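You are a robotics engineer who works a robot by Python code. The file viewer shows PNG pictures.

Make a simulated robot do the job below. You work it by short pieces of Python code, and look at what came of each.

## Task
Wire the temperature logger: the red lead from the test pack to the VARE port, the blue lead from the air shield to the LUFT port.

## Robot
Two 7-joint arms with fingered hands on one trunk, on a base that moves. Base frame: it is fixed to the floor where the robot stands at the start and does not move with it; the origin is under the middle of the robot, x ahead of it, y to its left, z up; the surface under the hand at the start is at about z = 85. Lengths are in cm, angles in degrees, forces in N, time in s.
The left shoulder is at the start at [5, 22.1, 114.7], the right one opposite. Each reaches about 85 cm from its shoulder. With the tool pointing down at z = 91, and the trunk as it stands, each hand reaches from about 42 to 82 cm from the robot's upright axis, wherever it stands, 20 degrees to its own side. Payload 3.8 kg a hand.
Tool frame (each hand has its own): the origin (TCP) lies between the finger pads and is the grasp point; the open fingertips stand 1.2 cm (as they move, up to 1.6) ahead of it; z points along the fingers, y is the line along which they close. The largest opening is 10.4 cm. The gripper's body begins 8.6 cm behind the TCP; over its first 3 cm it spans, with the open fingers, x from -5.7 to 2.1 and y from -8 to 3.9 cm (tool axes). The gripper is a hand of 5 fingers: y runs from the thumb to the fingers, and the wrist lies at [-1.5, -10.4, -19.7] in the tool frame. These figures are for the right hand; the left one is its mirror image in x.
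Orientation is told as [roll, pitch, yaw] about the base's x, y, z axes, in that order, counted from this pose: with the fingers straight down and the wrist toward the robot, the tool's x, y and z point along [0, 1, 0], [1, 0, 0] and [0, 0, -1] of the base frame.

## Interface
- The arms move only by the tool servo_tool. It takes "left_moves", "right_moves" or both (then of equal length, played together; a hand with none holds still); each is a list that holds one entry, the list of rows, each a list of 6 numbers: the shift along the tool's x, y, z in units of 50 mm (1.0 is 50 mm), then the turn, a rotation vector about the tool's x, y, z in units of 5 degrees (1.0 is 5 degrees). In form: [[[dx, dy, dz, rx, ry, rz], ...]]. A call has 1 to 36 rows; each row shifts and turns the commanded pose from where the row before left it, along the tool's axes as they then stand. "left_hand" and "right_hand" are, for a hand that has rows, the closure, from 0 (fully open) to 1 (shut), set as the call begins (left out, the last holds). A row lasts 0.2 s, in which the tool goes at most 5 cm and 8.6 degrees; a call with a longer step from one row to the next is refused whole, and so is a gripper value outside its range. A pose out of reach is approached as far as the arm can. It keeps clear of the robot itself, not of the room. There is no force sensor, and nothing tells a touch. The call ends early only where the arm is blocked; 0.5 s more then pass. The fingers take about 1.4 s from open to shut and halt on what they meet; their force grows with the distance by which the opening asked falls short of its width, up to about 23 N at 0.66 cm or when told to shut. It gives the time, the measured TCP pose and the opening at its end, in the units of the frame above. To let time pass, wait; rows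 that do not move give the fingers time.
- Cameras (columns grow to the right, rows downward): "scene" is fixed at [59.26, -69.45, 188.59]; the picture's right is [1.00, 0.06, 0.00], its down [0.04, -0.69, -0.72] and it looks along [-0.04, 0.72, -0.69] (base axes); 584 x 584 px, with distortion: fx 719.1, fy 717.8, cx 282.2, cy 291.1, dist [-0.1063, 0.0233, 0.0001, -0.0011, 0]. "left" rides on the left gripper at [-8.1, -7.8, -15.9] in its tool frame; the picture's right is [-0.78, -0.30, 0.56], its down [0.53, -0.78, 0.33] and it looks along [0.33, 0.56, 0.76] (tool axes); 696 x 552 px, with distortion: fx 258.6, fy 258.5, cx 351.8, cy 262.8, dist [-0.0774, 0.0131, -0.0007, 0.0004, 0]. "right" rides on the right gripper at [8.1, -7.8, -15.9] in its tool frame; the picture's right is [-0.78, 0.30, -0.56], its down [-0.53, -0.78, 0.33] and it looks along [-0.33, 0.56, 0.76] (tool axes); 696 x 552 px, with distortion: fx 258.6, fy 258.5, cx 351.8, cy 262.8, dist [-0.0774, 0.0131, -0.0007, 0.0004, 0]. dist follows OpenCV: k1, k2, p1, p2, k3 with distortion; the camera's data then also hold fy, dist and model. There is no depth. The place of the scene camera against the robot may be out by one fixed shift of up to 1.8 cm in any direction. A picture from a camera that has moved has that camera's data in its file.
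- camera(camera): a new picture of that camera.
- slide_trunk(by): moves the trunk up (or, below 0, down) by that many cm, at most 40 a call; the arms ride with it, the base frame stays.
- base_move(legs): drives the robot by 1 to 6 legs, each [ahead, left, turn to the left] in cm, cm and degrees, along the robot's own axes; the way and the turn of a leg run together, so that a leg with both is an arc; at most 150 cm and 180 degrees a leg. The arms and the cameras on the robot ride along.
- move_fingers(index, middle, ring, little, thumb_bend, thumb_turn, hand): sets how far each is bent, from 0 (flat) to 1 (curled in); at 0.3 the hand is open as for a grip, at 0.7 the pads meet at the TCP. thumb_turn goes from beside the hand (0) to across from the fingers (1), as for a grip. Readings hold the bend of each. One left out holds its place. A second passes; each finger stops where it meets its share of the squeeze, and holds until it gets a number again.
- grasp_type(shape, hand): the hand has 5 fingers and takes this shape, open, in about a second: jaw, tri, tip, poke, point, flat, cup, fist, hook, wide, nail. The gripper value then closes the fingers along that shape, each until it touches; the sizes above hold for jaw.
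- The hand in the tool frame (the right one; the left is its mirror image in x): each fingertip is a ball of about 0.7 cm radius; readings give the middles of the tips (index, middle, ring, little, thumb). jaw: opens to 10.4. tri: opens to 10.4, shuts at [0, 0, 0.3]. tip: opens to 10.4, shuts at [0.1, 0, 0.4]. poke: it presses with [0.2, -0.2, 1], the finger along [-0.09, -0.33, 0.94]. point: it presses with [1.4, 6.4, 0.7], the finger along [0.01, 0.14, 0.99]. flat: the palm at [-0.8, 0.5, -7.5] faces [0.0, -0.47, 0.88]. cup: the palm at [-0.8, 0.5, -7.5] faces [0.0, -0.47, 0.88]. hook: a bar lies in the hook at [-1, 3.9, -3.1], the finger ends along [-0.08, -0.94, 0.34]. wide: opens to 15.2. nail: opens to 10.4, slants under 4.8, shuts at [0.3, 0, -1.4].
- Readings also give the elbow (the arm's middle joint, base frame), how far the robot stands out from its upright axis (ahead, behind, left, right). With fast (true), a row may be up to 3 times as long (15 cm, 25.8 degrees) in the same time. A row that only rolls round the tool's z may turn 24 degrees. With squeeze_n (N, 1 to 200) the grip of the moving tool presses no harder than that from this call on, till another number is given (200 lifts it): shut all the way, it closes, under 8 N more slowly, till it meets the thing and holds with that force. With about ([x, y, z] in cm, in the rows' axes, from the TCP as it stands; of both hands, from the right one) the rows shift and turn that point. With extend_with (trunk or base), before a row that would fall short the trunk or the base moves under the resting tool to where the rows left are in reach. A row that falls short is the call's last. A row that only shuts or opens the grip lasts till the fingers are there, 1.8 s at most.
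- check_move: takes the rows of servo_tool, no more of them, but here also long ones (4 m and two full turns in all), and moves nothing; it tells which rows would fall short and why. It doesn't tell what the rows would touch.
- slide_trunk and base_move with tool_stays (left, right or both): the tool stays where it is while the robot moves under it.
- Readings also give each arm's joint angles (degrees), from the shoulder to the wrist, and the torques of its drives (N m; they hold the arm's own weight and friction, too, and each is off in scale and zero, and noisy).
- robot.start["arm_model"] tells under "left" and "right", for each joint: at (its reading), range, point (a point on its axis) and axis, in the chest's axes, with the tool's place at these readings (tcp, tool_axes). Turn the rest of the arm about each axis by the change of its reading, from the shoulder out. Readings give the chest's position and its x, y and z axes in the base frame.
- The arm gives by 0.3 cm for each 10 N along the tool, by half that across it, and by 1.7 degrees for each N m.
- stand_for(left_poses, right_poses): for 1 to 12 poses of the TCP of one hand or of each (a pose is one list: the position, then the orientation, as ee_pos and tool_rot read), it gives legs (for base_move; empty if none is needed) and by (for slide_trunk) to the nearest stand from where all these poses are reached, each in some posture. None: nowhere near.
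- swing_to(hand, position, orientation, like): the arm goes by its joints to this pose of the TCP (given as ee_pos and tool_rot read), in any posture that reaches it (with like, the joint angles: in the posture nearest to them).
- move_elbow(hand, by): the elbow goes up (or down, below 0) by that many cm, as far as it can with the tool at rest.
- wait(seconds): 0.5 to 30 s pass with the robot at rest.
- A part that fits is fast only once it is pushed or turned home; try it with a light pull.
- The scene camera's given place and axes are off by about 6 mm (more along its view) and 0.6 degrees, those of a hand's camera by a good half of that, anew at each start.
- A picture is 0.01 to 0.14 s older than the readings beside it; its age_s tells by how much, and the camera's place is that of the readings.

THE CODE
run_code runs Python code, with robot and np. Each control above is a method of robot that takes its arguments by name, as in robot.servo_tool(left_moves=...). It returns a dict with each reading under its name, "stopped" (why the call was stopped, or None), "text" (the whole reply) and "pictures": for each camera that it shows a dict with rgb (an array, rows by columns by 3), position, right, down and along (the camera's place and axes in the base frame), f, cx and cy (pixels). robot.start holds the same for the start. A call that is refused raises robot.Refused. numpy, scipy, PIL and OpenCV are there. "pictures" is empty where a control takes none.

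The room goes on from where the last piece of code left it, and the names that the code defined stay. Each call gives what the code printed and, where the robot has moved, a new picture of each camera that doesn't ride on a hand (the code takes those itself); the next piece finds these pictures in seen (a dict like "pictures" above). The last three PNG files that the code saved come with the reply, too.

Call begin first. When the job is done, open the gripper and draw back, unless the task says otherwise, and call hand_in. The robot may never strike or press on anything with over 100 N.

Request:
begin()

```text
The code runs in /workdir/runs/start0.
clock: 0.0
left_ee_pos: [37.18, 46.0, 123.05]
left_tool_rot: [0.0, 0.0, 0.1]
left_width: 10.39
left_shape: jaw
left_bend: [0.3, 0.3, 0.3, 0.3, 0.3, 0.97]
left_fingertips: [[-0.56, 5.79, 0.26], [1.08, 5.93, 0.37], [2.86, 5.94, 0.05], [4.34, 5.69, -1.94], [0.0, -5.91, 0.15]]
left_joint angles: [59.6, 98.7, -5.5, 102.2, 100.2, -97.0, 11.4]
left_joint torques: [3.1, 7.31, 6.7, -0.73, -0.04, 0.62, -0.02]
left_elbow: [3.47, 50.94, 119.72]
right_ee_pos: [42.9, 4.1, 123.53]
right_tool_rot: [0.0, -0.1, 0.1]
right_width: 10.37
right_shape: jaw
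right_bend: [0.3, 0.3, 0.3, 0.3, 0.3, 0.97]
right_fingertips: [[0.63, 5.8, 0.32], [-1.08, 5.78, 0.45], [-2.73, 5.88, 0.04], [-4.29, 5.73, -1.84], [0.05, -5.88, 0.19]]
right_joint angles: [151.2, 17.8, -97.5, 94.0, -74.9, 86.6, -105.3]
right_joint torques: [10.93, 2.93, 6.04, -5.83, -0.65, -0.32, 0.08]
right_elbow: [22.52, -28.09, 137.19]
trunk travel left (down, up): [-22.5, 23.1]
robot x, y, heading: [0.03, -0.03, -0.1]
stands out: [50.5, 31.6, 57.2, 34.5]
chest position: [1.08, -0.01, 115.24]
chest axes: [[0.99, 0.0, -0.141], [0.0, 1.0, -0.0001], [0.141, 0.0001, 0.99]]
at 0 s; pictures: scene
```

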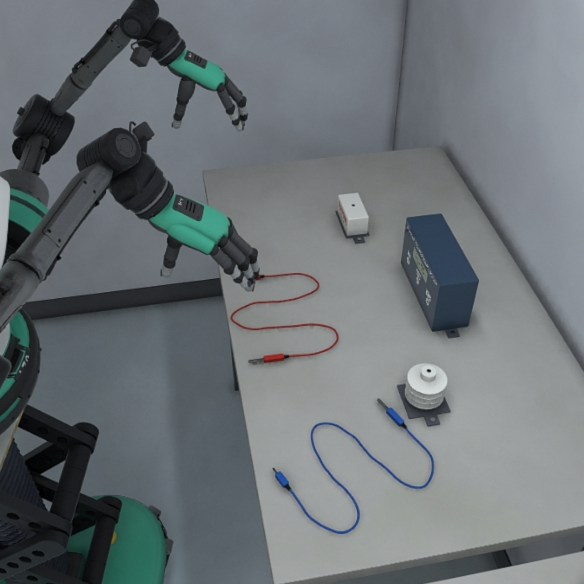

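```python
from PIL import Image
import cv2, json
print(robot.start.keys())
print({k:(v if k!='pictures' else None) for k,v in robot.start.items() if k in('arm_model',)})
def save(p,name,s=1,box=None):
    im=Image.fromarray(p['rgb'])
    if box: im=im.crop(box)
    if s!=1: im=im.resize((int(im.width*s),int(im.height*s)),Image.LANCZOS)
    im.save(name)
for c in ['left','right']:
    r=robot.camera(camera=c)
    p=r['pictures'][c]
    print({k:v for k,v in p.items() if k!='rgb'})
    save(p,c+'.png',1.5)
p=robot.start['pictures']['scene']
print({k:v for k,v in p.items() if k!='rgb'})
save(p,'scene.png',3,(200,150,560,560))
```

```text
dict_keys(['stopped', 'text', 'clock', 'left_ee_pos', 'left_tool_rot', 'left_width', 'left_shape', 'left_bend', 'left_fingertips', 'left_joint angles', 'left_joint torques', 'left_elbow', 'right_ee_pos', 'right_tool_rot', 'right_width', 'right_shape', 'right_bend', 'right_fingertips', 'right_joint angles', 'right_joint torques', 'right_elbow', 'trunk travel left (down, up)', 'robot x, y, heading', 'stands out', 'chest position', 'chest axes', 'pictures', 'arm_model'])
{'arm_model': {'left': {'at': [59.55, 98.69, -5.49, 102.23, 100.24, -97.03, 11.39], 'range': [[-66.0, 170.0], [-23.0, 147.0], [-147.0, 147.0], [2.0, 144.0], [-164.0, 164.0], [-115.0, 115.0], [-172.0, 172.0]], 'point': [[3.97, 15.19, 0.03], [3.97, 22.09, 0.03], [2.83, 30.76, 0.7], [1.9, 51.0, 4.66], [8.19, 51.82, 13.53], [21.57, 47.46, 30.83], [25.47, 47.46, 26.95]], 'axis': [[0.0, -1.0, -0.0001], [0.5066, -0.0001, 0.8622], [0.1302, -0.9885, -0.0766], [0.8, 0.1504, -0.5809], [-0.6, 0.1954, -0.7757], [-0.1391, -0.9804, -0.1394], [-0.7085, 0.0001, 0.7057]], 'slides': [False, False, False, False, False, False, False], 'tcp': [34.7, 45.96, 12.78], 'tool_axes': [[-0.0003, 1.0, -0.0005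], [0.99, 0.0004, 0.1411], [0.1411, -0.0004, -0.99]]}, 'right': {'at': [151.16, 17.85, -97.51, 94.03, -74.91, 86.57, -105.27], 'range': [[-66.0, 170.0], [-23.0, 147.0], [-147.0, 147.0], [2.0, 144.0], [-164.0, 164.0], [-115.0, 115.0], [-172.0, 172.0]], 'point': [[3.98, -15.22, 0.02], [3.98, -22.13, 0.02], [8.0, -24.81, 7.33], [18.15, -28.29, 24.97], [21.95, -18.89, 28.99], [27.04, 2.59, 32.21], [30.94, 2.59, 28.32]], 'axis': [[0.0, -1.0, -0.0001], [0.8761, 0.0001, -0.4822], [0.459, -0.3066, 0.8339], [-0.8493, 0.1243, 0.5131], [0.2281, 0.9629, 0.1442], [-0.6809, 0.2636, -0.6833], [0.7084, 0.0001, -0.7058]], 'slides': [False, False, False, False, False, False, False], 'tcp': [40.16, 4.09, 14.15], 'tool_axes': [[0.0001, 1.0, 0.0003], [0.99, -0.0001, 0.141], [0.141, 0.0002, -0.99]]}}}
{'position': array([ 29.34,  37.9 , 138.78]), 'right': array([-0.2952, -0.7763, -0.5569]), 'down': array([-0.7768,  0.5344, -0.3332]), 'along': array([ 0.5563,  0.3343, -0.7608]), 'f': 258.6, 'cx': 351.8, 'cy': 262.8, 'fy': 258.5, 'dist': array([-0.0774,  0.0131, -0.0007,  0.0004,  0.    ]), 'model': 'radial', 'age_s': 0.02}
{'position': array([ 35.07,  12.2 , 139.29]), 'right': array([ 0.2955, -0.7759,  0.5573]), 'down': array([-0.777 , -0.5346, -0.3323]), 'along': array([ 0.5558, -0.3349, -0.7609]), 'f': 258.6, 'cx': 351.8, 'cy': 262.8, 'fy': 258.5, 'dist': array([-0.0774,  0.0131, -0.0007,  0.0004,  0.    ]), 'model': 'radial', 'age_s': 0.026}
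{'position': array([ 59.26, -69.45, 188.59]), 'right': array([0.9984, 0.0573, 0.    ]), 'down': array([ 0.0395, -0.688 , -0.7246]), 'along': array([-0.0415,  0.7234, -0.6891]), 'f': 719.1, 'cx': 282.2, 'cy': 291.1, 'fy': 717.8, 'dist': array([-1.063e-01,  2.330e-02,  1.000e-04, -1.100e-03,  0.000e+00]), 'model': 'radial', 'age_s': 0.022}
at 0 s; pictures: left.png, right.png, scene.png
```

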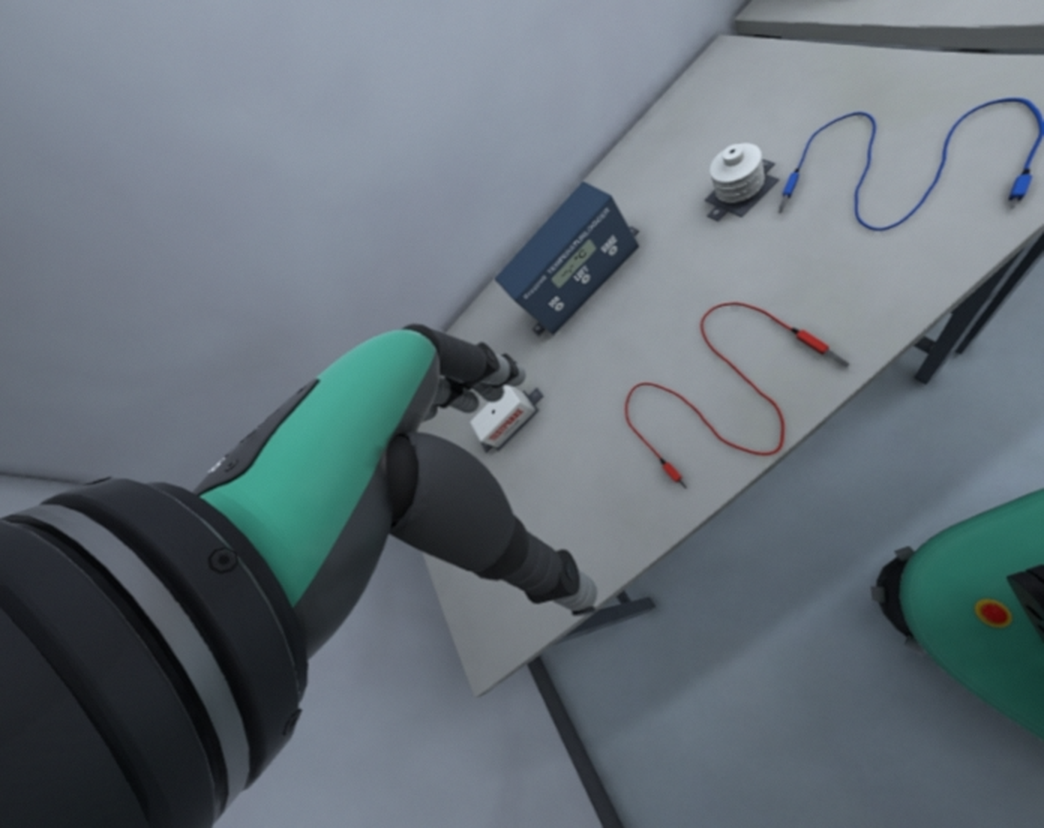

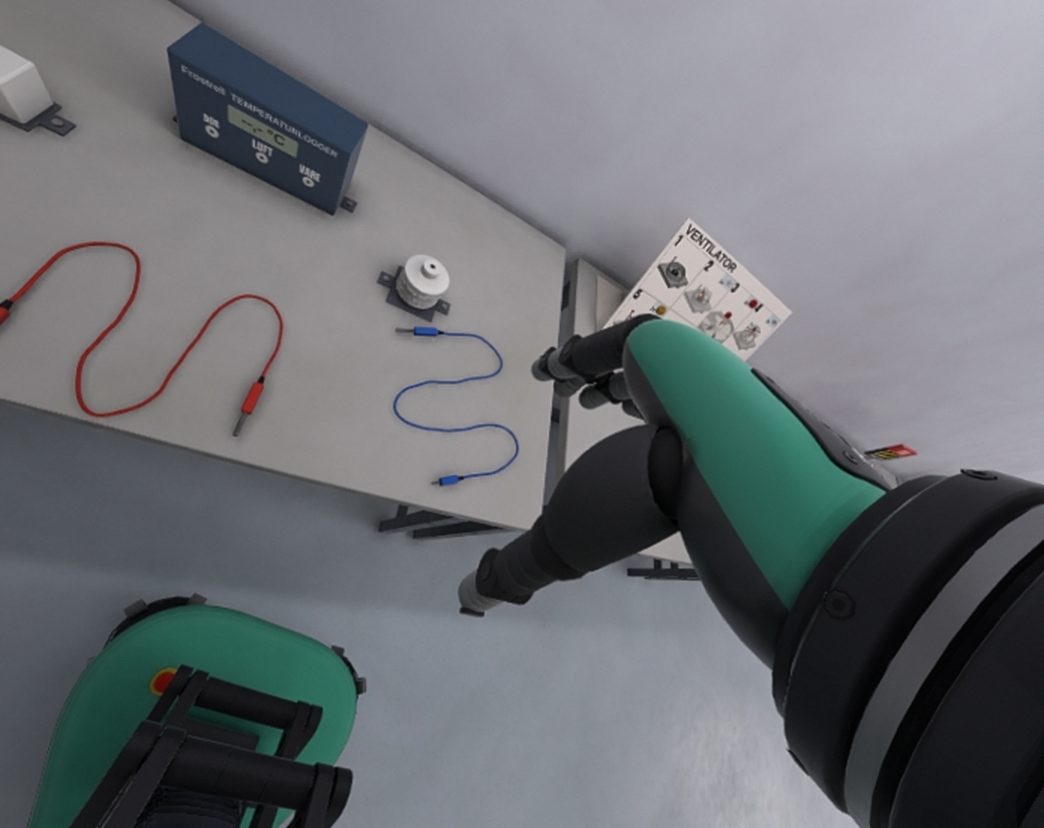

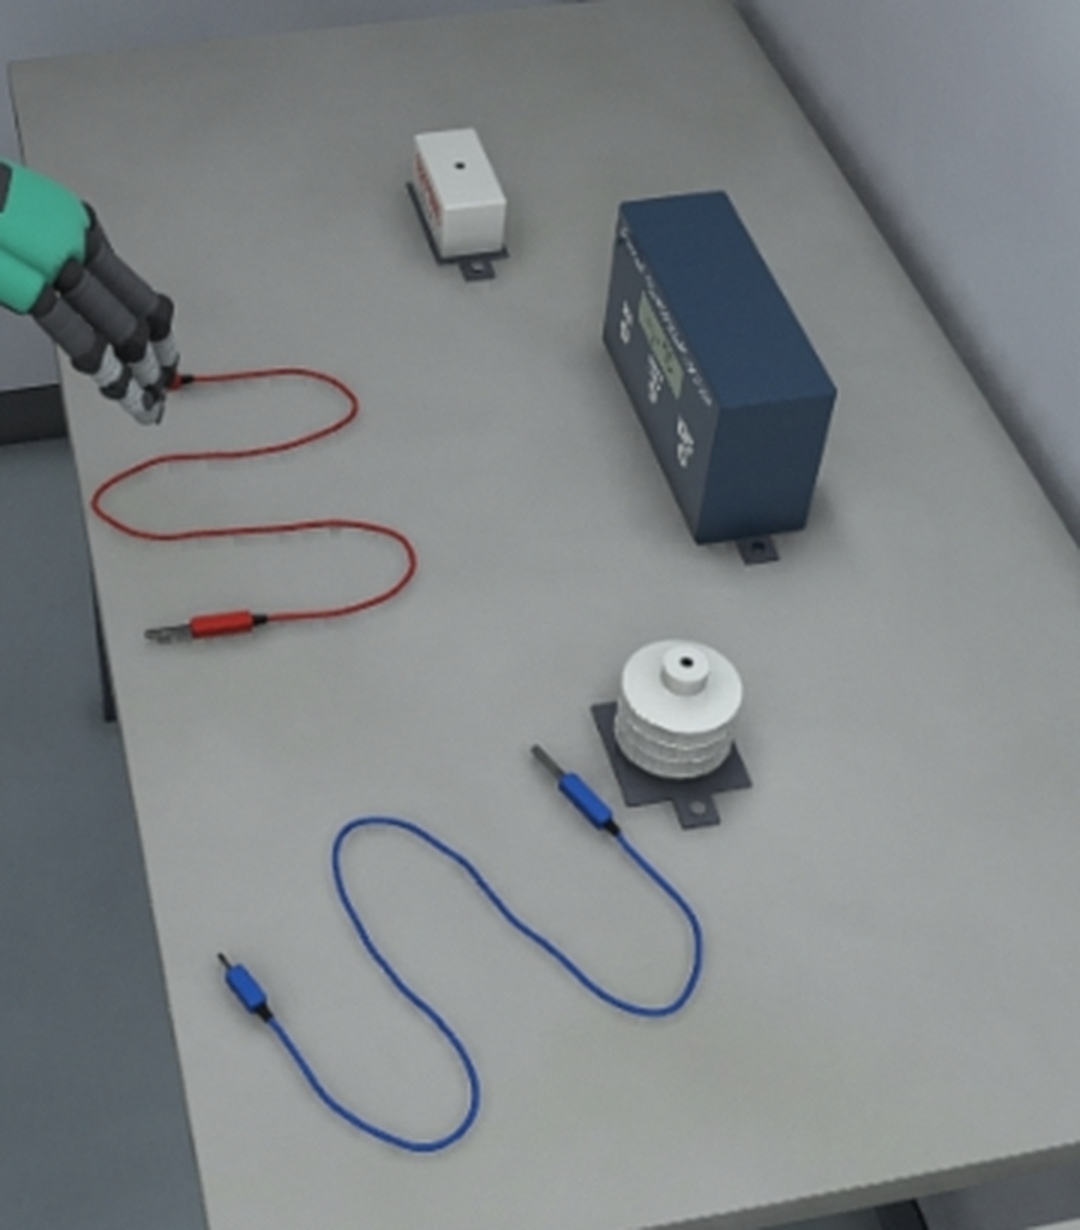

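```python
import time
from scipy.spatial.transform import Rotation as Rot
def ray(p,u,v):
    K=np.array([[p['f'],0,p['cx']],[0,p.get('fy',p['f']),p['cy']],[0,0,1.]])
    n=cv2.undistortPointsIter(np.array([[[u,v]]],float),K,np.array(p['dist'],float),None,None,(cv2.TERM_CRITERIA_COUNT|cv2.TERM_CRITERIA_EPS,100,1e-9))[0,0]
    d=n[0]*np.array(p['right'])+n[1]*np.array(p['down'])+np.array(p['along'])
    return np.array(p['position'],float),d/np.linalg.norm(d)
def onz(p,u,v,z):
    o,d=ray(p,u,v); return o+d*(z-o[2])/d[2]
def proj(p,X):
    X=np.atleast_2d(np.array(X,float))-np.array(p['position'])
    c=np.stack([X@np.array(p['right']),X@np.array(p['down']),X@np.array(p['along'])],1)
    K=np.array([[p['f'],0,p['cx']],[0,p.get('fy',p['f']),p['cy']],[0,0,1.]])
    uv,_=cv2.projectPoints(c,np.zeros(3),np.zeros(3),K,np.array(p['dist'],float))
    return uv[:,0,:].squeeze()
def tri(obs):
    A=np.zeros((3,3));b=np.zeros(3);rs=[]
    for p,u,v in obs:
        o,d=ray(p,u,v);M=np.eye(3)-np.outer(d,d);A+=M;b+=M@o;rs.append((o,M))
    X=np.linalg.solve(A,b)
    return X,[round(float(np.linalg.norm(M@(X-o))),2) for o,M in rs]
np.set_printoptions(precision=2,suppress=True)
S0=robot.start['pictures']['scene']
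L0=robot.camera(camera='left')['pictures']['left']
R0=robot.camera(camera='right')['pictures']['right']
def sc(u,v): return (S0,200+(u+.5)/3-.5,150+(v+.5)/3-.5)
def h(p,u,v): return (p,(u+.5)/1.5-.5,(v+.5)/1.5-.5)
pts={'shieldhole':[sc(686,662),h(L0,732,152),h(R0,432,267)],
'packhole':[sc(460,166),h(L0,493,411)],
'VARE':[sc(684,457),h(L0,614,252),h(R0,308,181)],
'LUFT':[sc(654,393),h(L0,586,279),h(R0,262,157)],
'DOR':[sc(625,333),h(L0,559,307),h(R0,212,131)],
'redprobe_tip':[sc(146,635),h(L0,847,365),h(R0,236,434)],
'redprobe_body':[sc(221,624),h(L0,812,342),h(R0,253,397)],
'blueprobe_tip':[sc(534,748),h(L0,781,211),h(R0,396,330)],
'blueprobe_body':[sc(585,799),h(L0,791,184),h(R0,426,331)],
'bluejack_body':[sc(246,987),h(L0,1020,186),h(R0,449,481)],
'bluejack_tip':[sc(221,956),h(L0,1010,208),h(R0,432,484)],
}
for k,o in pts.items(): print(k,*tri(o))
print(onz(*h(L0,672,472),85.5),onz(*h(L0,686,487),85.5))
```

```text
shieldhole [79.96 13.74 91.46] [0.39, 0.73, 0.73]
packhole [68.31 68.16 86.92] [0.34, 0.34]
VARE [82.49 36.01 87.27] [0.52, 0.83, 1.2]
LUFT [81.03 42.53 87.28] [0.62, 0.71, 1.23]
DOR [79.55 49.21 87.12] [0.73, 0.62, 1.27]
redprobe_tip [46.45 21.33 83.13] [1.06, 0.97, 0.96]
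redprobe_body [51.33 22.47 83.2 ] [0.94, 0.99, 0.97]
blueprobe_tip [71.4  12.73 83.88] [0.66, 0.95, 0.84]
blueprobe_body [74.37  8.81 84.13] [0.58, 0.87, 0.73]
bluejack_body [54.3  -5.4  84.17] [1.23, 0.9, 0.7]
bluejack_tip [52.77 -3.24 83.77] [1.22, 0.85, 0.66]
[44.1  45.62 85.5 ] [41.52 44.97 85.5 ]
at 0 s; pictures: none, as the robot has not moved
```

```python
for k,o in pts.items():
    if len(o)==3: print(k,*tri(o[1:]))
for z in (83,85):
    print(z,'L corner',onz(*h(L0,478,695),z),onz(*h(L0,1040,230),z),onz(*h(L0,720,35),z))
    print('R',onz(*h(R0,2,398),z),onz(*h(R0,528,529),z),onz(*h(R0,565,246),z))
    print('S',onz(S0,203,171,z),onz(S0,440,148,z),onz(S0,275,583,z))
print(tri([h(L0,720,35),h(R0,565,246)]))
print(tri([h(L0,478,695),(S0,203,171)]))
print(robot.start['text'])
```

```text
shieldhole [77.36 14.32 93.88] [0.2, 0.2]
VARE [79.16 35.47 90.68] [0.45, 0.45]
LUFT [77.78 41.63 90.79] [0.32, 0.32]
DOR [76.44 47.93 90.67] [0.3, 0.3]
redprobe_tip [45.15 21.54 86.36] [0.19, 0.19]
redprobe_body [49.76 22.63 86.55] [0.22, 0.22]
blueprobe_tip [68.79 13.42 87.1 ] [0.26, 0.26]
blueprobe_body [71.84  9.63 87.04] [0.24, 0.24]
bluejack_body [52.79 -4.27 86.47] [0.09, 0.09]
bluejack_tip [51.45 -2.37 85.77] [0.09, 0.09]
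83 L corner [27.21 88.91 83.  ] [48.4  -3.84 83.  ] [119.91  -9.59  83.  ]
R [38.41 41.55 83.  ] [ 53.26 -21.31  83.  ] [121.2   -7.54  83.  ]
S [29.76 85.51 83.  ] [ 92.68 100.57  83.  ] [ 55.51 -22.68  83.  ]
85 L corner [27.29 87.08 85.  ] [47.71 -2.34 85.  ] [116.66  -7.89  85.  ]
R [38.29 40.51 85.  ] [ 52.61 -20.12  85.  ] [118.14  -6.84  85.  ]
S [30.32 82.58 85.  ] [92.05 97.35 85.  ] [ 55.58 -23.56  85.  ]
(array([112.97,  -5.76,  87.82]), [0.47, 0.47])
(array([27.33, 95.99, 75.59]), [0.47, 0.47])
clock: 0.0
left_ee_pos: [37.18, 46.0, 123.05]
left_tool_rot: [0.0, 0.0, 0.1]
left_width: 10.39
left_shape: jaw
left_bend: [0.3, 0.3, 0.3, 0.3, 0.3, 0.97]
left_fingertips: [[-0.56, 5.79, 0.26], [1.08, 5.93, 0.37], [2.86, 5.94, 0.05], [4.34, 5.69, -1.94], [0.0, -5.91, 0.15]]
left_joint angles: [59.6, 98.7, -5.5, 102.2, 100.2, -97.0, 11.4]
left_joint torques: [3.1, 7.31, 6.7, -0.73, -0.04, 0.62, -0.02]
left_elbow: [3.47, 50.94, 119.72]
right_ee_pos: [42.9, 4.1, 123.53]
right_tool_rot: [0.0, -0.1, 0.1]
right_width: 10.37
right_shape: jaw
right_bend: [0.3, 0.3, 0.3, 0.3, 0.3, 0.97]
right_fingertips: [[0.63, 5.8, 0.32], [-1.08, 5.78, 0.45], [-2.73, 5.88, 0.04], [-4.29, 5.73, -1.84], [0.05, -5.88, 0.19]]
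right_joint angles: [151.2, 17.8, -97.5, 94.0, -74.9, 86.6, -105.3]
right_joint torques: [10.93, 2.93, 6.04, -5.83, -0.65, -0.32, 0.08]
right_elbow: [22.52, -28.09, 137.19]
trunk travel left (down, up): [-22.5, 23.1]
robot x, y, heading: [0.03, -0.03, -0.1]
stands out: [50.5, 31.6, 57.2, 34.5]
chest position: [1.08, -0.01, 115.24]
chest axes: [[0.99, 0.0, -0.141], [0.0, 1.0, -0.0001], [0.141, 0.0001, 0.99]]
at 0 s; pictures: none, as the robot has not moved
```

```python
RB=np.array([[0,1,0],[1,0,0],[0,0,-1.]]).T
def rpy2R(r): return Rot.from_euler('xyz',r,degrees=True).as_matrix()@RB
def R2rpy(R): return Rot.from_matrix(R@RB.T).as_euler('xyz',degrees=True)
ST={}
def upd(r):
    for k,v in r.items():
        if k not in('pictures','text'): ST[k]=v
    if r.get('stopped'): print('STOPPED:',r['stopped'])
    return r
upd(robot.start)
def pose(hd): return np.array(ST[hd+'_ee_pos'],float),rpy2R(ST[hd+'_tool_rot'])
def cam(c):
    r=robot.camera(camera=c); p=r['pictures'][c]
    for k,v in r.items():
        if k not in('pictures','text'): ST[k]=v
    p['st']=dict(ST); p['name']=c
    return p
r=robot.camera(camera='right'); print(r.keys()); print(r['text'])
out={}
for shape in ['tri','tip','nail']:
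    r=upd(robot.grasp_type(shape=shape,hand='right'))
    for c in [0,0.5,0.7,0.8,0.9,1.0]:
        r=upd(robot.servo_tool(right_moves=[[[0]*6]],right_hand=c))
        print(shape,c,r['right_width'],r['right_bend'],r['right_fingertips'])
        if c==0.9:
            out[shape]=(cam('right'),cam('scene'))
print(r['text'], r['pictures'].keys())
im=Image.new('RGB',(1500,1000))
for i,s in enumerate(out):
    im.paste(Image.fromarray(out[s][0]['rgb']).crop((270,170,520,420)).resize((500,500),Image.LANCZOS),(500*i,0))
    im.paste(Image.fromarray(out[s][1]['rgb']).crop((130,170,280,320)).resize((500,500),Image.LANCZOS),(500*i,500))
im.save('a.png')
```

```text
dict_keys(['stopped', 'text', 'taken', 'pictures'])
taken
tri 0 10.18 [0.31, 0.3, 0.95, 0.96, 0.3, 0.97] [[0.85, 5.82, 0.33], [-0.92, 5.91, 0.46], [-2.54, -0.75, -5.47], [-3.65, -0.83, -6.17], [-0.04, -6.07, 0.23]]
tri 0.5 5.05 [0.5, 0.5, 0.95, 0.96, 0.5, 1.0] [[0.87, 3.35, 0.45], [-0.88, 3.28, 0.45], [-2.54, -0.75, -5.47], [-3.64, -0.81, -6.1], [-0.04, -3.43, 0.34]]
tri 0.7 3.02 [0.58, 0.59, 0.95, 0.96, 0.58, 1.0] [[0.96, 2.21, 0.44], [-0.95, 2.21, 0.46], [-2.62, -0.66, -5.52], [-3.64, -0.81, -6.1], [-0.09, -2.21, 0.31]]
tri 0.8 1.91 [0.62, 0.63, 0.95, 0.96, 0.63, 1.0] [[0.86, 1.69, 0.4], [-0.86, 1.78, 0.37], [-2.49, -0.58, -5.57], [-3.64, -0.81, -6.1], [0.03, -1.8, 0.27]]
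tri 0.9 0.7 [0.66, 0.66, 0.95, 0.96, 0.68, 1.0] [[0.88, 1.23, 0.45], [-0.89, 1.28, 0.4], [-2.44, -0.69, -5.52], [-3.58, -0.79, -6.11], [0.03, -1.18, 0.24]]
tri 1.0 0.02 [0.71, 0.71, 0.96, 0.97, 0.7, 1.0] [[0.9, 0.29, 0.43], [-0.95, 0.36, 0.34], [-2.53, -0.66, -5.71], [-3.59, -0.77, -6.32], [0.05, -0.43, 0.25]]
tip 0 9.75 [0.31, 0.93, 0.95, 0.96, 0.34, 0.98] [[-0.02, 5.76, 0.27], [-0.98, -0.38, -4.69], [-2.43, -0.78, -5.57], [-3.62, -0.87, -6.2], [-0.07, -5.89, 0.19]]
tip 0.5 5.1 [0.5, 0.93, 0.95, 0.96, 0.5, 1.0] [[-0.02, 3.33, 0.47], [-0.98, -0.38, -4.69], [-2.43, -0.75, -5.59], [-3.7, -0.8, -6.07], [-0.07, -3.28, 0.32]]
tip 0.7 3.13 [0.57, 0.93, 0.95, 0.96, 0.57, 1.0] [[0.1, 2.28, 0.41], [-0.98, -0.38, -4.69], [-2.4, -0.82, -5.59], [-3.57, -0.83, -6.24], [0.02, -2.35, 0.2]]
tip 0.8 1.94 [0.62, 0.93, 0.95, 0.96, 0.63, 1.0] [[0.07, 1.74, 0.38], [-0.98, -0.38, -4.69], [-2.4, -0.82, -5.59], [-3.57, -0.83, -6.24], [0.05, -1.75, 0.21]]
tip 0.9 1.05 [0.71, 0.95, 0.97, 0.98, 0.66, 1.0] [[0.19, 0.49, 0.21], [-0.91, -0.36, -4.98], [-2.51, -0.71, -5.85], [-3.54, -0.81, -6.47], [0.06, -0.63, 0.11]]
tip 1.0 0.02 [0.69, 0.93, 0.95, 0.96, 0.7, 1.0] [[0.03, 0.56, 0.4], [-0.89, -0.31, -4.71], [-2.51, -0.7, -5.59], [-3.68, -0.78, -6.17], [0.01, -0.42, 0.28]]
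nail 0 9.89 [0.3, 0.93, 0.95, 0.96, 0.34, 0.97] [[0.0, 5.88, 0.17], [-0.89, -0.31, -4.71], [-2.49, -0.64, -5.52], [-3.59, -0.76, -6.22], [0.03, -5.9, 0.18]]
nail 0.5 5.3 [0.61, 0.94, 0.96, 0.97, 0.38, 1.0] [[0.12, 2.8, -0.91], [-0.93, -0.43, -4.91], [-2.51, -0.78, -5.64], [-3.66, -0.81, -6.32], [0.09, -2.86, -1.2]]
nail 0.7 3.14 [0.7, 0.93, 0.95, 0.96, 0.5, 1.0] [[0.19, 2.27, -1.42], [-0.84, -0.45, -4.72], [-2.51, -0.69, -5.47], [-3.6, -0.77, -6.21], [0.09, -2.38, -1.54]]
nail 0.8 2.08 [0.72, 0.93, 0.95, 0.96, 0.5, 1.0] [[0.27, 1.66, -1.38], [-0.84, -0.45, -4.72], [-2.51, -0.69, -5.47], [-3.6, -0.77, -6.21], [0.19, -1.85, -1.5]]
nail 0.9 1.03 [0.74, 0.93, 0.95, 0.96, 0.5, 1.0] [[0.36, 1.27, -1.38], [-0.91, -0.39, -4.84], [-2.51, -0.69, -5.47], [-3.72, -0.77, -6.24], [0.33, -1.35, -1.46]]
nail 1.0 0.0 [0.77, 0.94, 0.96, 0.97, 0.51, 1.0] [[0.51, 0.36, -1.39], [-0.92, -0.46, -4.86], [-2.54, -0.61, -5.73], [-3.55, -0.77, -6.3], [0.11, -0.69, -1.6]]
clock: 22.6
left_ee_pos: [37.18, 46.0, 123.06]
left_tool_rot: [0.0, 0.0, 0.1]
left_width: 10.39
left_shape: jaw
left_bend: [0.3, 0.3, 0.3, 0.3, 0.3, 0.97]
left_fingertips: [[-0.56, 5.79, 0.26], [1.08, 5.93, 0.37], [2.86, 5.94, 0.05], [4.34, 5.69, -1.94], [0.0, -5.91, 0.15]]
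left_joint angles: [59.6, 98.7, -5.5, 102.2, 100.2, -97.0, 11.4]
left_joint torques: [3.51, 7.23, 6.73, -0.77, -0.03, 0.65, 0.01]
left_elbow: [3.47, 50.94, 119.72]
right_ee_pos: [42.9, 4.1, 123.54]
right_tool_rot: [0.0, -0.1, 0.1]
right_width: 0.0
right_shape: nail
right_bend: [0.77, 0.94, 0.96, 0.97, 0.51, 1.0]
right_fingertips: [[0.51, 0.36, -1.39], [-0.92, -0.46, -4.86], [-2.54, -0.61, -5.73], [-3.55, -0.77, -6.3], [0.11, -0.69, -1.6]]
right_joint angles: [151.2, 17.8, -97.5, 94.0, -74.9, 86.6, -105.3]
right_joint torques: [11.09, 2.95, 6.07, -5.74, -0.58, -0.35, 0.05]
right_elbow: [22.52, -28.09, 137.19]
right joints allow a turn about the tool's z of: [70.0, -60.0]
trunk travel left (down, up): [-22.5, 23.1]
robot x, y, heading: [0.03, -0.03, -0.1]
stands out: [47.8, 31.6, 57.2, 34.5]
chest position: [1.07, -0.02, 115.24]
chest axes: [[0.99, 0.0, -0.141], [0.0, 1.0, -0.0001], [0.141, 0.0001, 0.99]] dict_keys([])
at 23 s; pictures: scene, a.png
```

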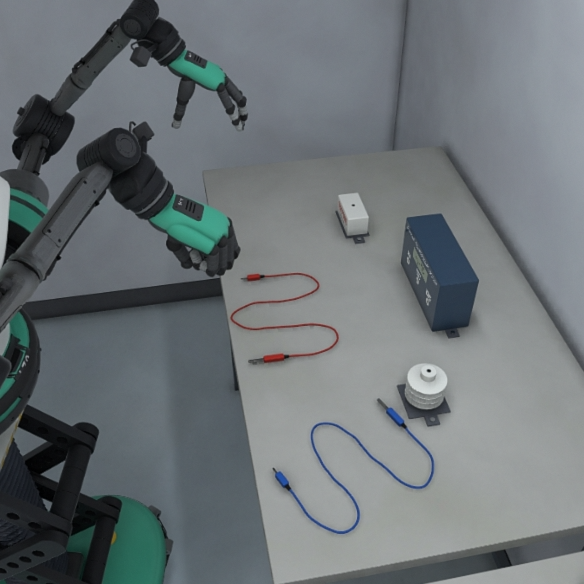

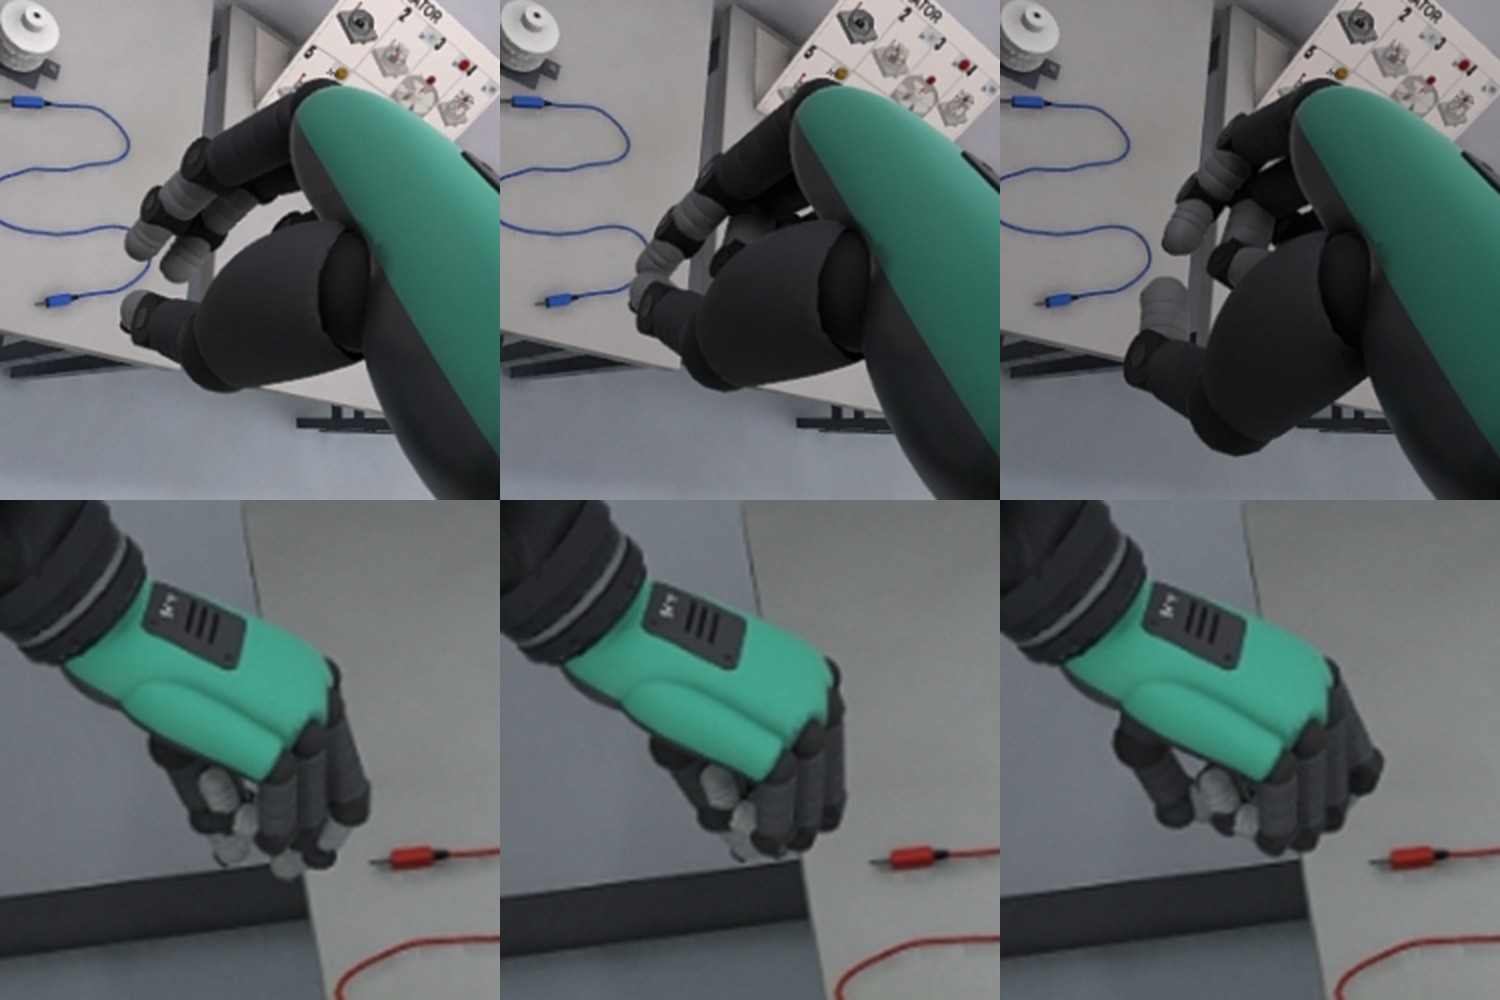

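```python
def rows_between(p0,R0_,p1,R1,step=3.5,astep=6.0,n=None):
    rv=Rot.from_matrix(R0_.T@R1).as_rotvec()
    if n is None: n=int(max(1,np.ceil(np.linalg.norm(p1-p0)/step),np.ceil(np.degrees(np.linalg.norm(rv))/astep)))
    rows=[];R=R0_.copy();dR=Rot.from_rotvec(rv/n).as_matrix()
    for i in range(n):
        d=R.T@((p1-p0)/n)
        rows.append([float(x) for x in list(d/5)+list(np.degrees(rv/n)/5)]);R=R@dR
    return rows
def play(hd,rows,**kw):
    r=None
    for i in range(0,len(rows),36):
        r=upd(robot.servo_tool(**{hd+'_moves':[rows[i:i+36]]},**kw))
        if r['stopped']: break
    return r
def goto(hd,p,R=None,step=3.5,astep=6.0,quiet=False,**kw):
    p0,R0_=pose(hd); p=np.array(p,float)
    if R is None: R=R0_
    r=play(hd,rows_between(p0,R0_,p,R,step,astep),**kw)
    p1,R1=pose(hd)
    e=np.degrees(Rot.from_matrix(R1.T@R).magnitude())
    if not quiet or np.linalg.norm(p1-p)>0.3 or e>1: print(hd,'at',p1,ST[hd+'_tool_rot'],'err',p1-p,round(e,1),'q',ST[hd+'_joint angles'],'w',ST[hd+'_width'])
    return r
def rel(hd,d,step=3.5,**kw):
    p0,R0_=pose(hd)
    r=play(hd,rows_between(p0,R0_,p0+np.array(d,float),R0_,step),**kw)
    return r
def check(hd,p,R):
    p0,R0_=pose(hd)
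    r=robot.check_move(**{hd+'_moves':[rows_between(p0,R0_,np.array(p,float),R)]})
    return r['text']
def grip(hd,c,**kw):
    r=upd(robot.servo_tool(**{hd+'_moves':[[[0]*6]],hd+'_hand':c},**kw)); return r
AM=robot.start['arm_model']
def chest(st=None):
    st=st or ST
    return np.array(st['chest position'],float),np.array(st['chest axes'],float).T
def fk(hd,q,ch=None):
    m=AM[hd]; c,C=ch or chest()
    R=np.eye(3);t=np.zeros(3);P=[]
    for i in range(7):
        a=np.array(m['axis'][i]);a=a/np.linalg.norm(a);pt=np.array(m['point'][i])
        P.append(R@pt+t)
        Ri=Rot.from_rotvec(a*np.radians(q[i]-m['at'][i])).as_matrix()
        t=t+R@(pt-Ri@pt);R=R@Ri
    tcp=R@np.array(m['tcp'])+t; T=R@np.array(m['tool_axes']).T
    return c+C@tcp,C@T,np.array([c+C@x for x in P])
print(fk('right',ST['right_joint angles']))
upd(robot.grasp_type(shape='tip',hand='right'))
r=upd(robot.base_move(legs=[[-0.5,15.3,0],[0,0,13.3]])); print(r['text'])
```

```text
(array([ 42.8 ,   4.09, 123.61]), array([[-0.,  1.,  0.],
       [ 1.,  0., -0.],
       [-0.,  0., -1.]]), array([[  5.01, -15.24, 114.7 ],
       [  5.01, -22.15, 114.7 ],
       [ 10.02, -24.82, 121.38],
       [ 22.55, -28.28, 137.42],
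       [ 26.87, -18.88, 140.87],
       [ 32.35,   2.6 , 143.33],
       [ 35.67,   2.6 , 138.93]]))
clock: 26.1
left_ee_pos: [25.17, 68.66, 122.93]
left_tool_rot: [0.0, 0.0, 13.3]
left_width: 10.39
left_shape: jaw
left_bend: [0.3, 0.3, 0.3, 0.3, 0.3, 0.97]
left_fingertips: [[-0.56, 5.79, 0.26], [1.08, 5.93, 0.37], [2.86, 5.94, 0.05], [4.34, 5.69, -1.94], [0.0, -5.91, 0.15]]
left_joint angles: [59.3, 98.6, -5.2, 102.2, 100.2, -97.1, 11.4]
left_joint torques: [3.41, 7.25, 7.06, -0.83, -0.05, 0.57, -0.03]
left_elbow: [-8.61, 65.64, 119.74]
right_ee_pos: [40.35, 29.02, 123.55]
right_tool_rot: [0.0, -0.1, 13.5]
right_width: 9.84
right_shape: tip
right_bend: [0.3, 0.93, 0.95, 0.96, 0.3, 0.97]
right_fingertips: [[0.03, 5.77, 0.21], [-0.9, -0.46, -4.6], [-2.59, -0.75, -5.62], [-3.61, -0.73, -6.13], [0.07, -5.91, 0.15]]
right_joint angles: [151.2, 17.9, -97.5, 94.0, -74.9, 86.6, -105.3]
right_joint torques: [10.8, 3.56, 6.36, -5.44, -0.55, -0.32, 0.05]
right_elbow: [28.1, -7.16, 137.46]
trunk travel left (down, up): [-22.5, 23.1]
robot x, y, heading: [-0.67, 14.94, 13.5]
stands out: [49.7, 34.4, 57.2, 34.5]
chest position: [0.75, 15.53, 115.21]
chest axes: [[0.9631, 0.229, -0.1415], [-0.2313, 0.9729, -0.0002], [0.1376, 0.0329, 0.9899]]
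at 26 s; pictures: scene
```

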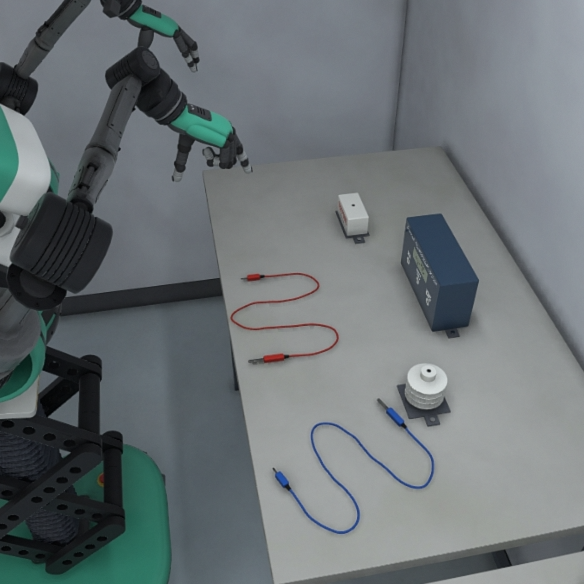

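```python
from scipy.optimize import least_squares
def ik(hd,p,R,q0=None,ch=None,w=0.002):
    m=AM[hd];rg=np.array(m['range'],float)
    q0=np.clip(np.array(q0 if q0 is not None else ST[hd+'_joint angles'],float),rg[:,0]+3.1,rg[:,1]-3.1)
    def f(q):
        t,T,P=fk(hd,q,ch)
        return np.r_[t-p,np.degrees(Rot.from_matrix(T@R.T).as_rotvec())*0.3,w*(q-q0)]
    s=least_squares(f,q0,bounds=(rg[:,0]+3,rg[:,1]-3),max_nfev=60)
    return s.x,float(np.linalg.norm(s.fun[:6]))
def margin(hd,q):
    rg=np.array(AM[hd]['range'],float); return np.minimum(q-rg[:,0],rg[:,1]-q)
A0=np.radians(13.3)
NN=np.array([np.cos(A0),np.sin(A0),0]);TT=np.array([-np.sin(A0),np.cos(A0),0]);ZZ=np.array([0,0,1.])
def W(n,t,z): return n*NN+t*TT+z*ZZ
def NT(p): p=np.array(p); return np.array([p@NN,p@TT,p[2]])
print(NT(pose('right')[0]),NT(pose('left')[0]))
print(check('right',W(54,5,100),rpy2R([0,0,13.3])))
```

```text
[ 45.94  18.96 123.55] [ 40.29  61.03 122.93]
every row is in reach
right fingertips at the last pose, as now bent (base frame): [[56.9, 18.7, 99.8], [51.1, 16.4, 104.7], [51.2, 14.8, 105.6], [51.3, 13.7, 106.2], [45.5, 16.0, 99.8]]
at 26 s; pictures: scene
```

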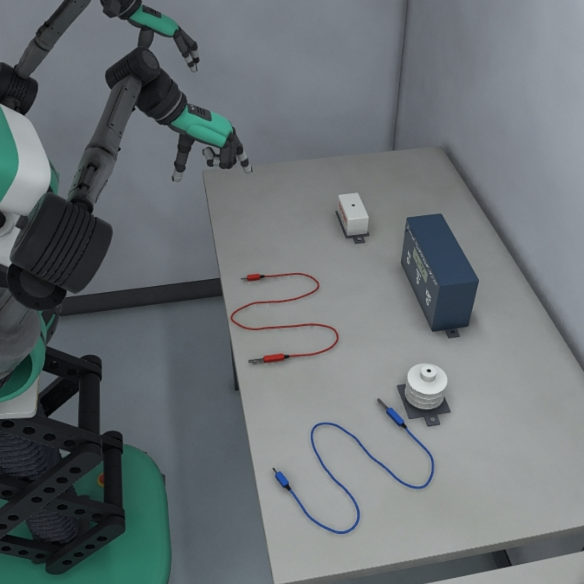

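```python
V={}
grip('right',0.8)
goto('right',W(52,4,96),rpy2R([0,0,13.3]))
V['a']=cam('right')
goto('right',W(70,14,96),rpy2R([0,0,13.3]))
V['b']=cam('right')
V['bl']=cam('left')
save(V['a'],'a.png',2);save(V['b'],'b.png',2)
```

```text
right at [49.62 15.91 96.04] [0.0, -0.1, 13.4] err [-0.07  0.05  0.04] 0.1 q [132.9, 43.4, -124.5, 123.3, -113.1, 61.6, -93.7] w 2.07
right at [64.98 29.92 95.83] [0.0, 0.0, 13.4] err [ 0.08  0.19 -0.17] 0.1 q [115.5, 10.4, -116.2, 66.1, -97.8, 55.6, -117.4] w 2.07
at 33 s; pictures: scene, a.png, b.png
```

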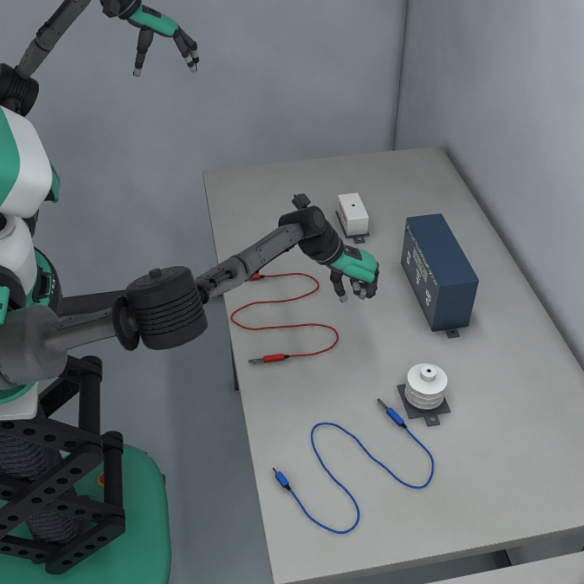

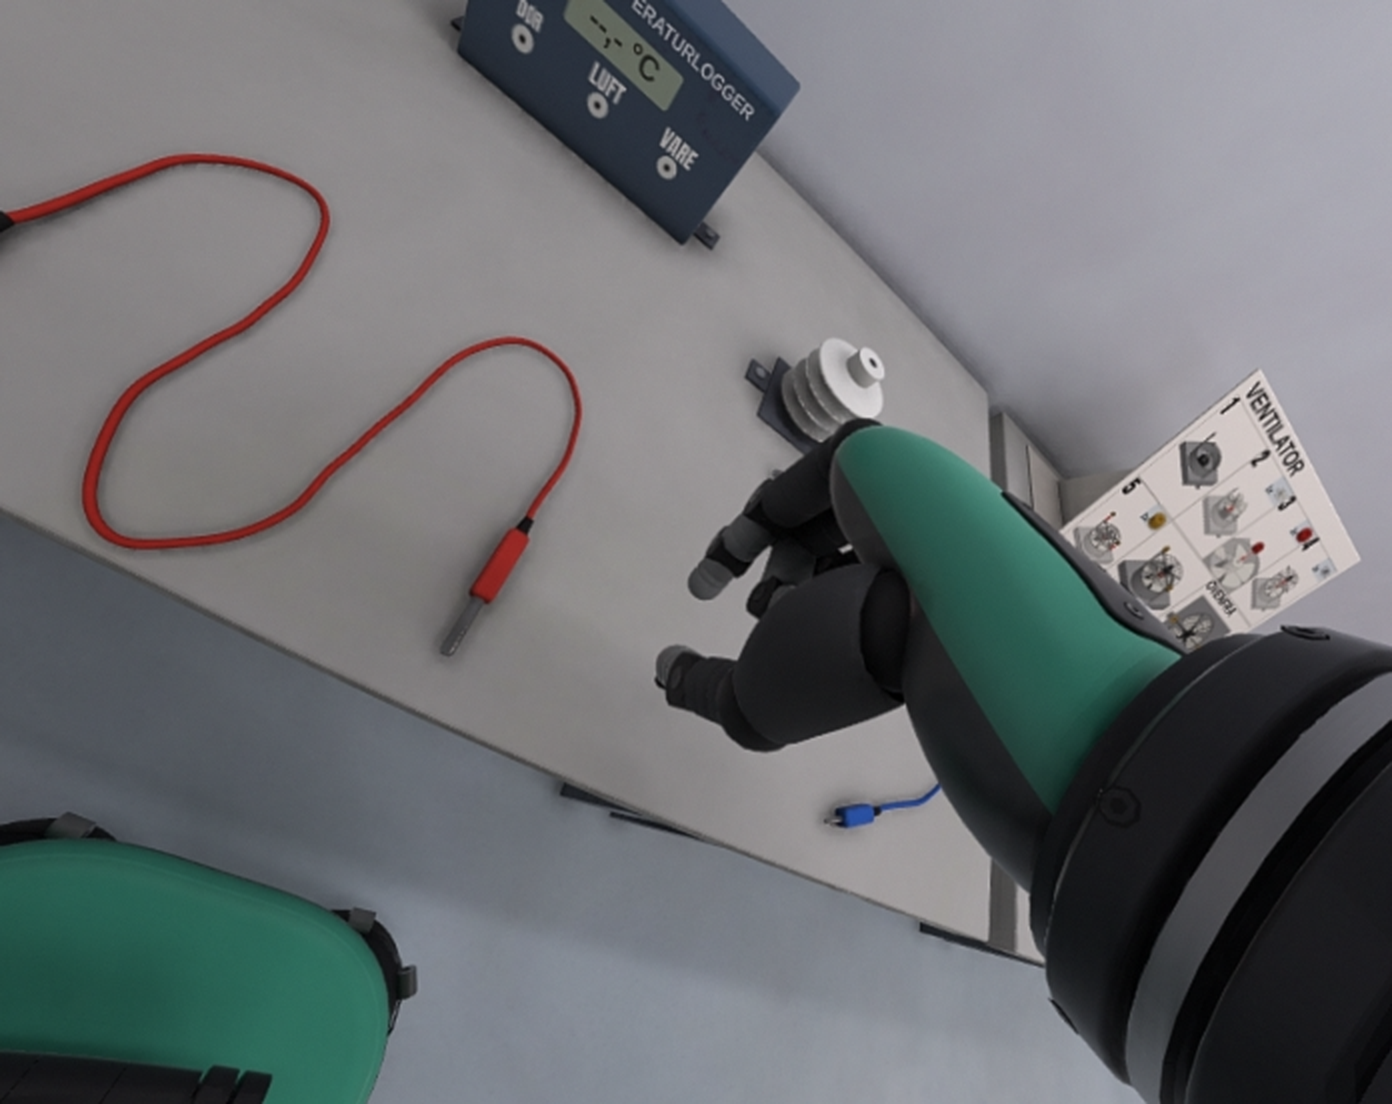

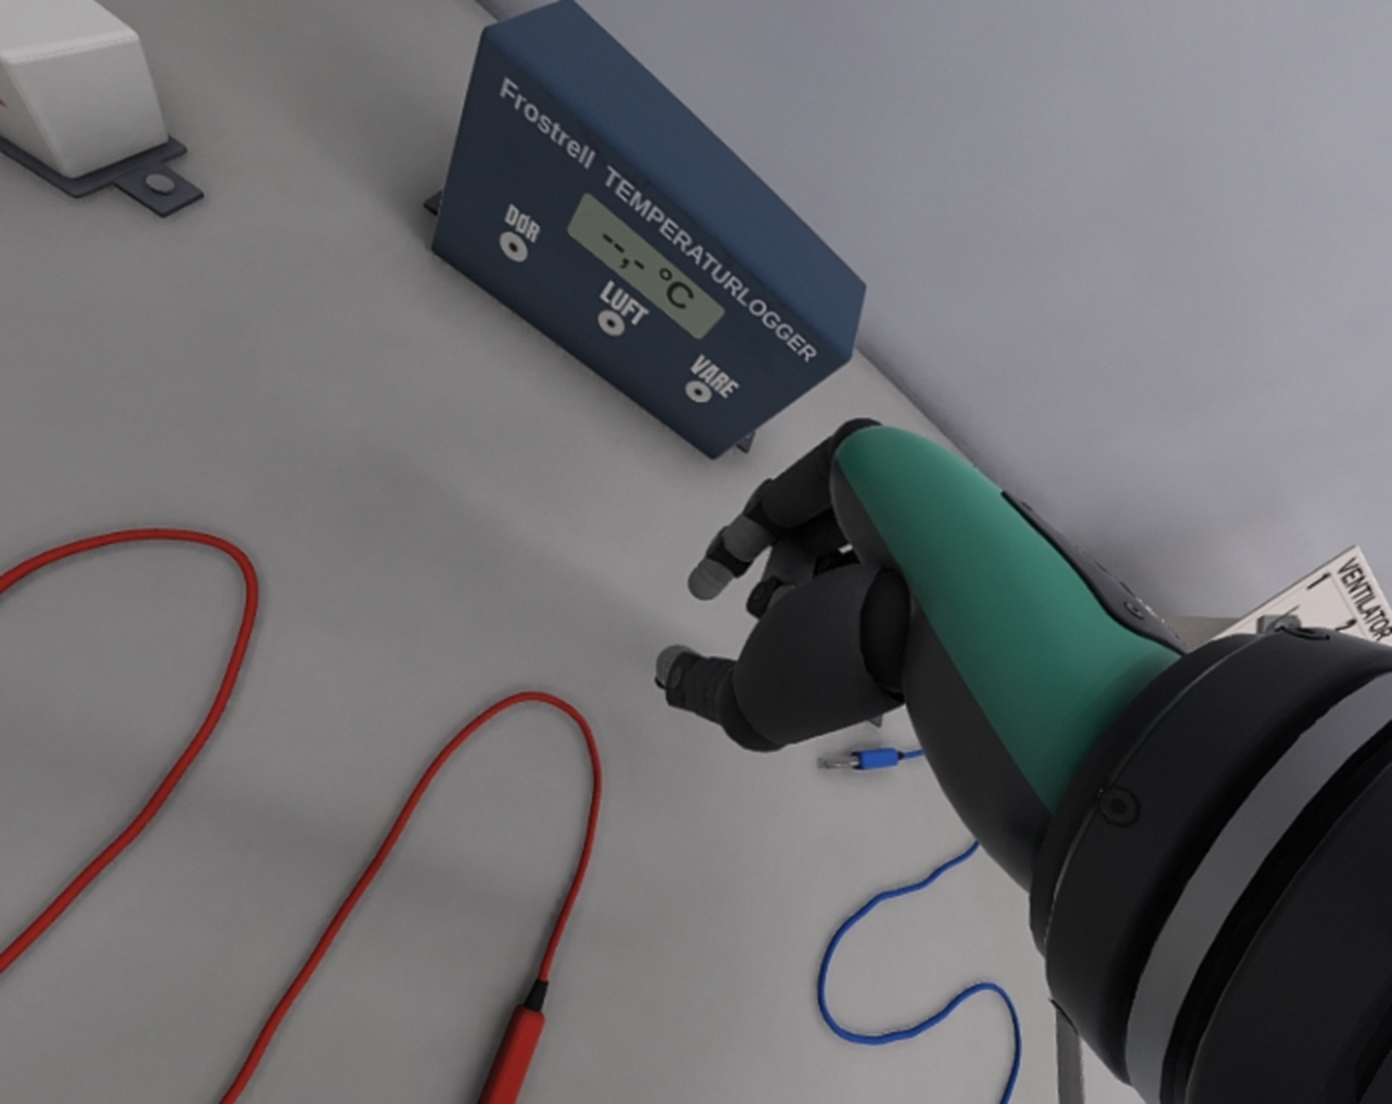

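```python
from PIL import ImageDraw
def zoom(p,c,half=30,s=None,marks=None,gain=1.0,size=720):
    u0=int(round(c[0]))-half;v0=int(round(c[1]))-half
    s=s or size//(2*half)
    a=np.clip(p['rgb'].astype(float)*gain,0,255).astype(np.uint8)
    im=Image.fromarray(a).crop((u0,v0,u0+2*half,v0+2*half)).resize((2*half*s,2*half*s),Image.BICUBIC)
    d=ImageDraw.Draw(im);st=5 if half<=20 else 10 if half<=60 else 20
    for u in range(u0,u0+2*half):
        if u%st==0: x=(u-u0+.5)*s;d.line([(x,0),(x,8)],fill='yellow');d.text((x-8,9),str(u),fill='yellow')
    for v in range(v0,v0+2*half):
        if v%st==0: y=(v-v0+.5)*s;d.line([(0,y),(8,y)],fill='yellow');d.text((10,y-5),str(v),fill='yellow')
    for u in range(u0,u0+2*half):
        for v in range(v0,v0+2*half):
            if u%st==0 and v%st==0: x=(u-u0+.5)*s;y=(v-v0+.5)*s;d.point([(x,y),(x+1,y),(x,y+1),(x+1,y+1)],fill='cyan')
    if marks is not None:
        for m in np.atleast_2d(marks):
            x=(m[0]-u0+.5)*s;y=(m[1]-v0+.5)*s;d.line([(x-4,y),(x+4,y)],fill='lime');d.line([(x,y-4),(x,y+4)],fill='lime')
    return im
def sheet(ims,name,cols=2):
    w=max(i.width for i in ims);hh=max(i.height for i in ims);rows=(len(ims)+cols-1)//cols
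    o=Image.new('RGB',(w*min(cols,len(ims)),hh*rows))
    for k,i in enumerate(ims): o.paste(i,(w*(k%cols),hh*(k//cols)))
    o.save(name)
sheet([zoom(V['a'],(243,295),45),zoom(V['b'],(305,160),20),zoom(V['a'],(426,407),30),zoom(V['a'],(420,195),45)],'a.png')
def h2(p,u,v): return (p,(u+.5)/2-.5,(v+.5)/2-.5)
for k,a,b in [('DOR',(522,39),(513,247)),('LUFT',(597,105),(611,322)),('VARE',(666,167),(698,391))]:
    X,e=tri([h2(V['a'],*a),h2(V['b'],*b),pts[k][2]]);print(k,X,NT(X),e)
```

```text
DOR [77.42 48.64 89.83] [86.53 29.52 89.83] [0.04, 0.11, 0.11]
LUFT [78.87 42.25 89.9 ] [86.48 22.97 89.9 ] [0.05, 0.09, 0.11]
VARE [80.24 35.9  89.98] [86.35 16.47 89.98] [0.08, 0.09, 0.15]
at 33 s; pictures: a.png
```

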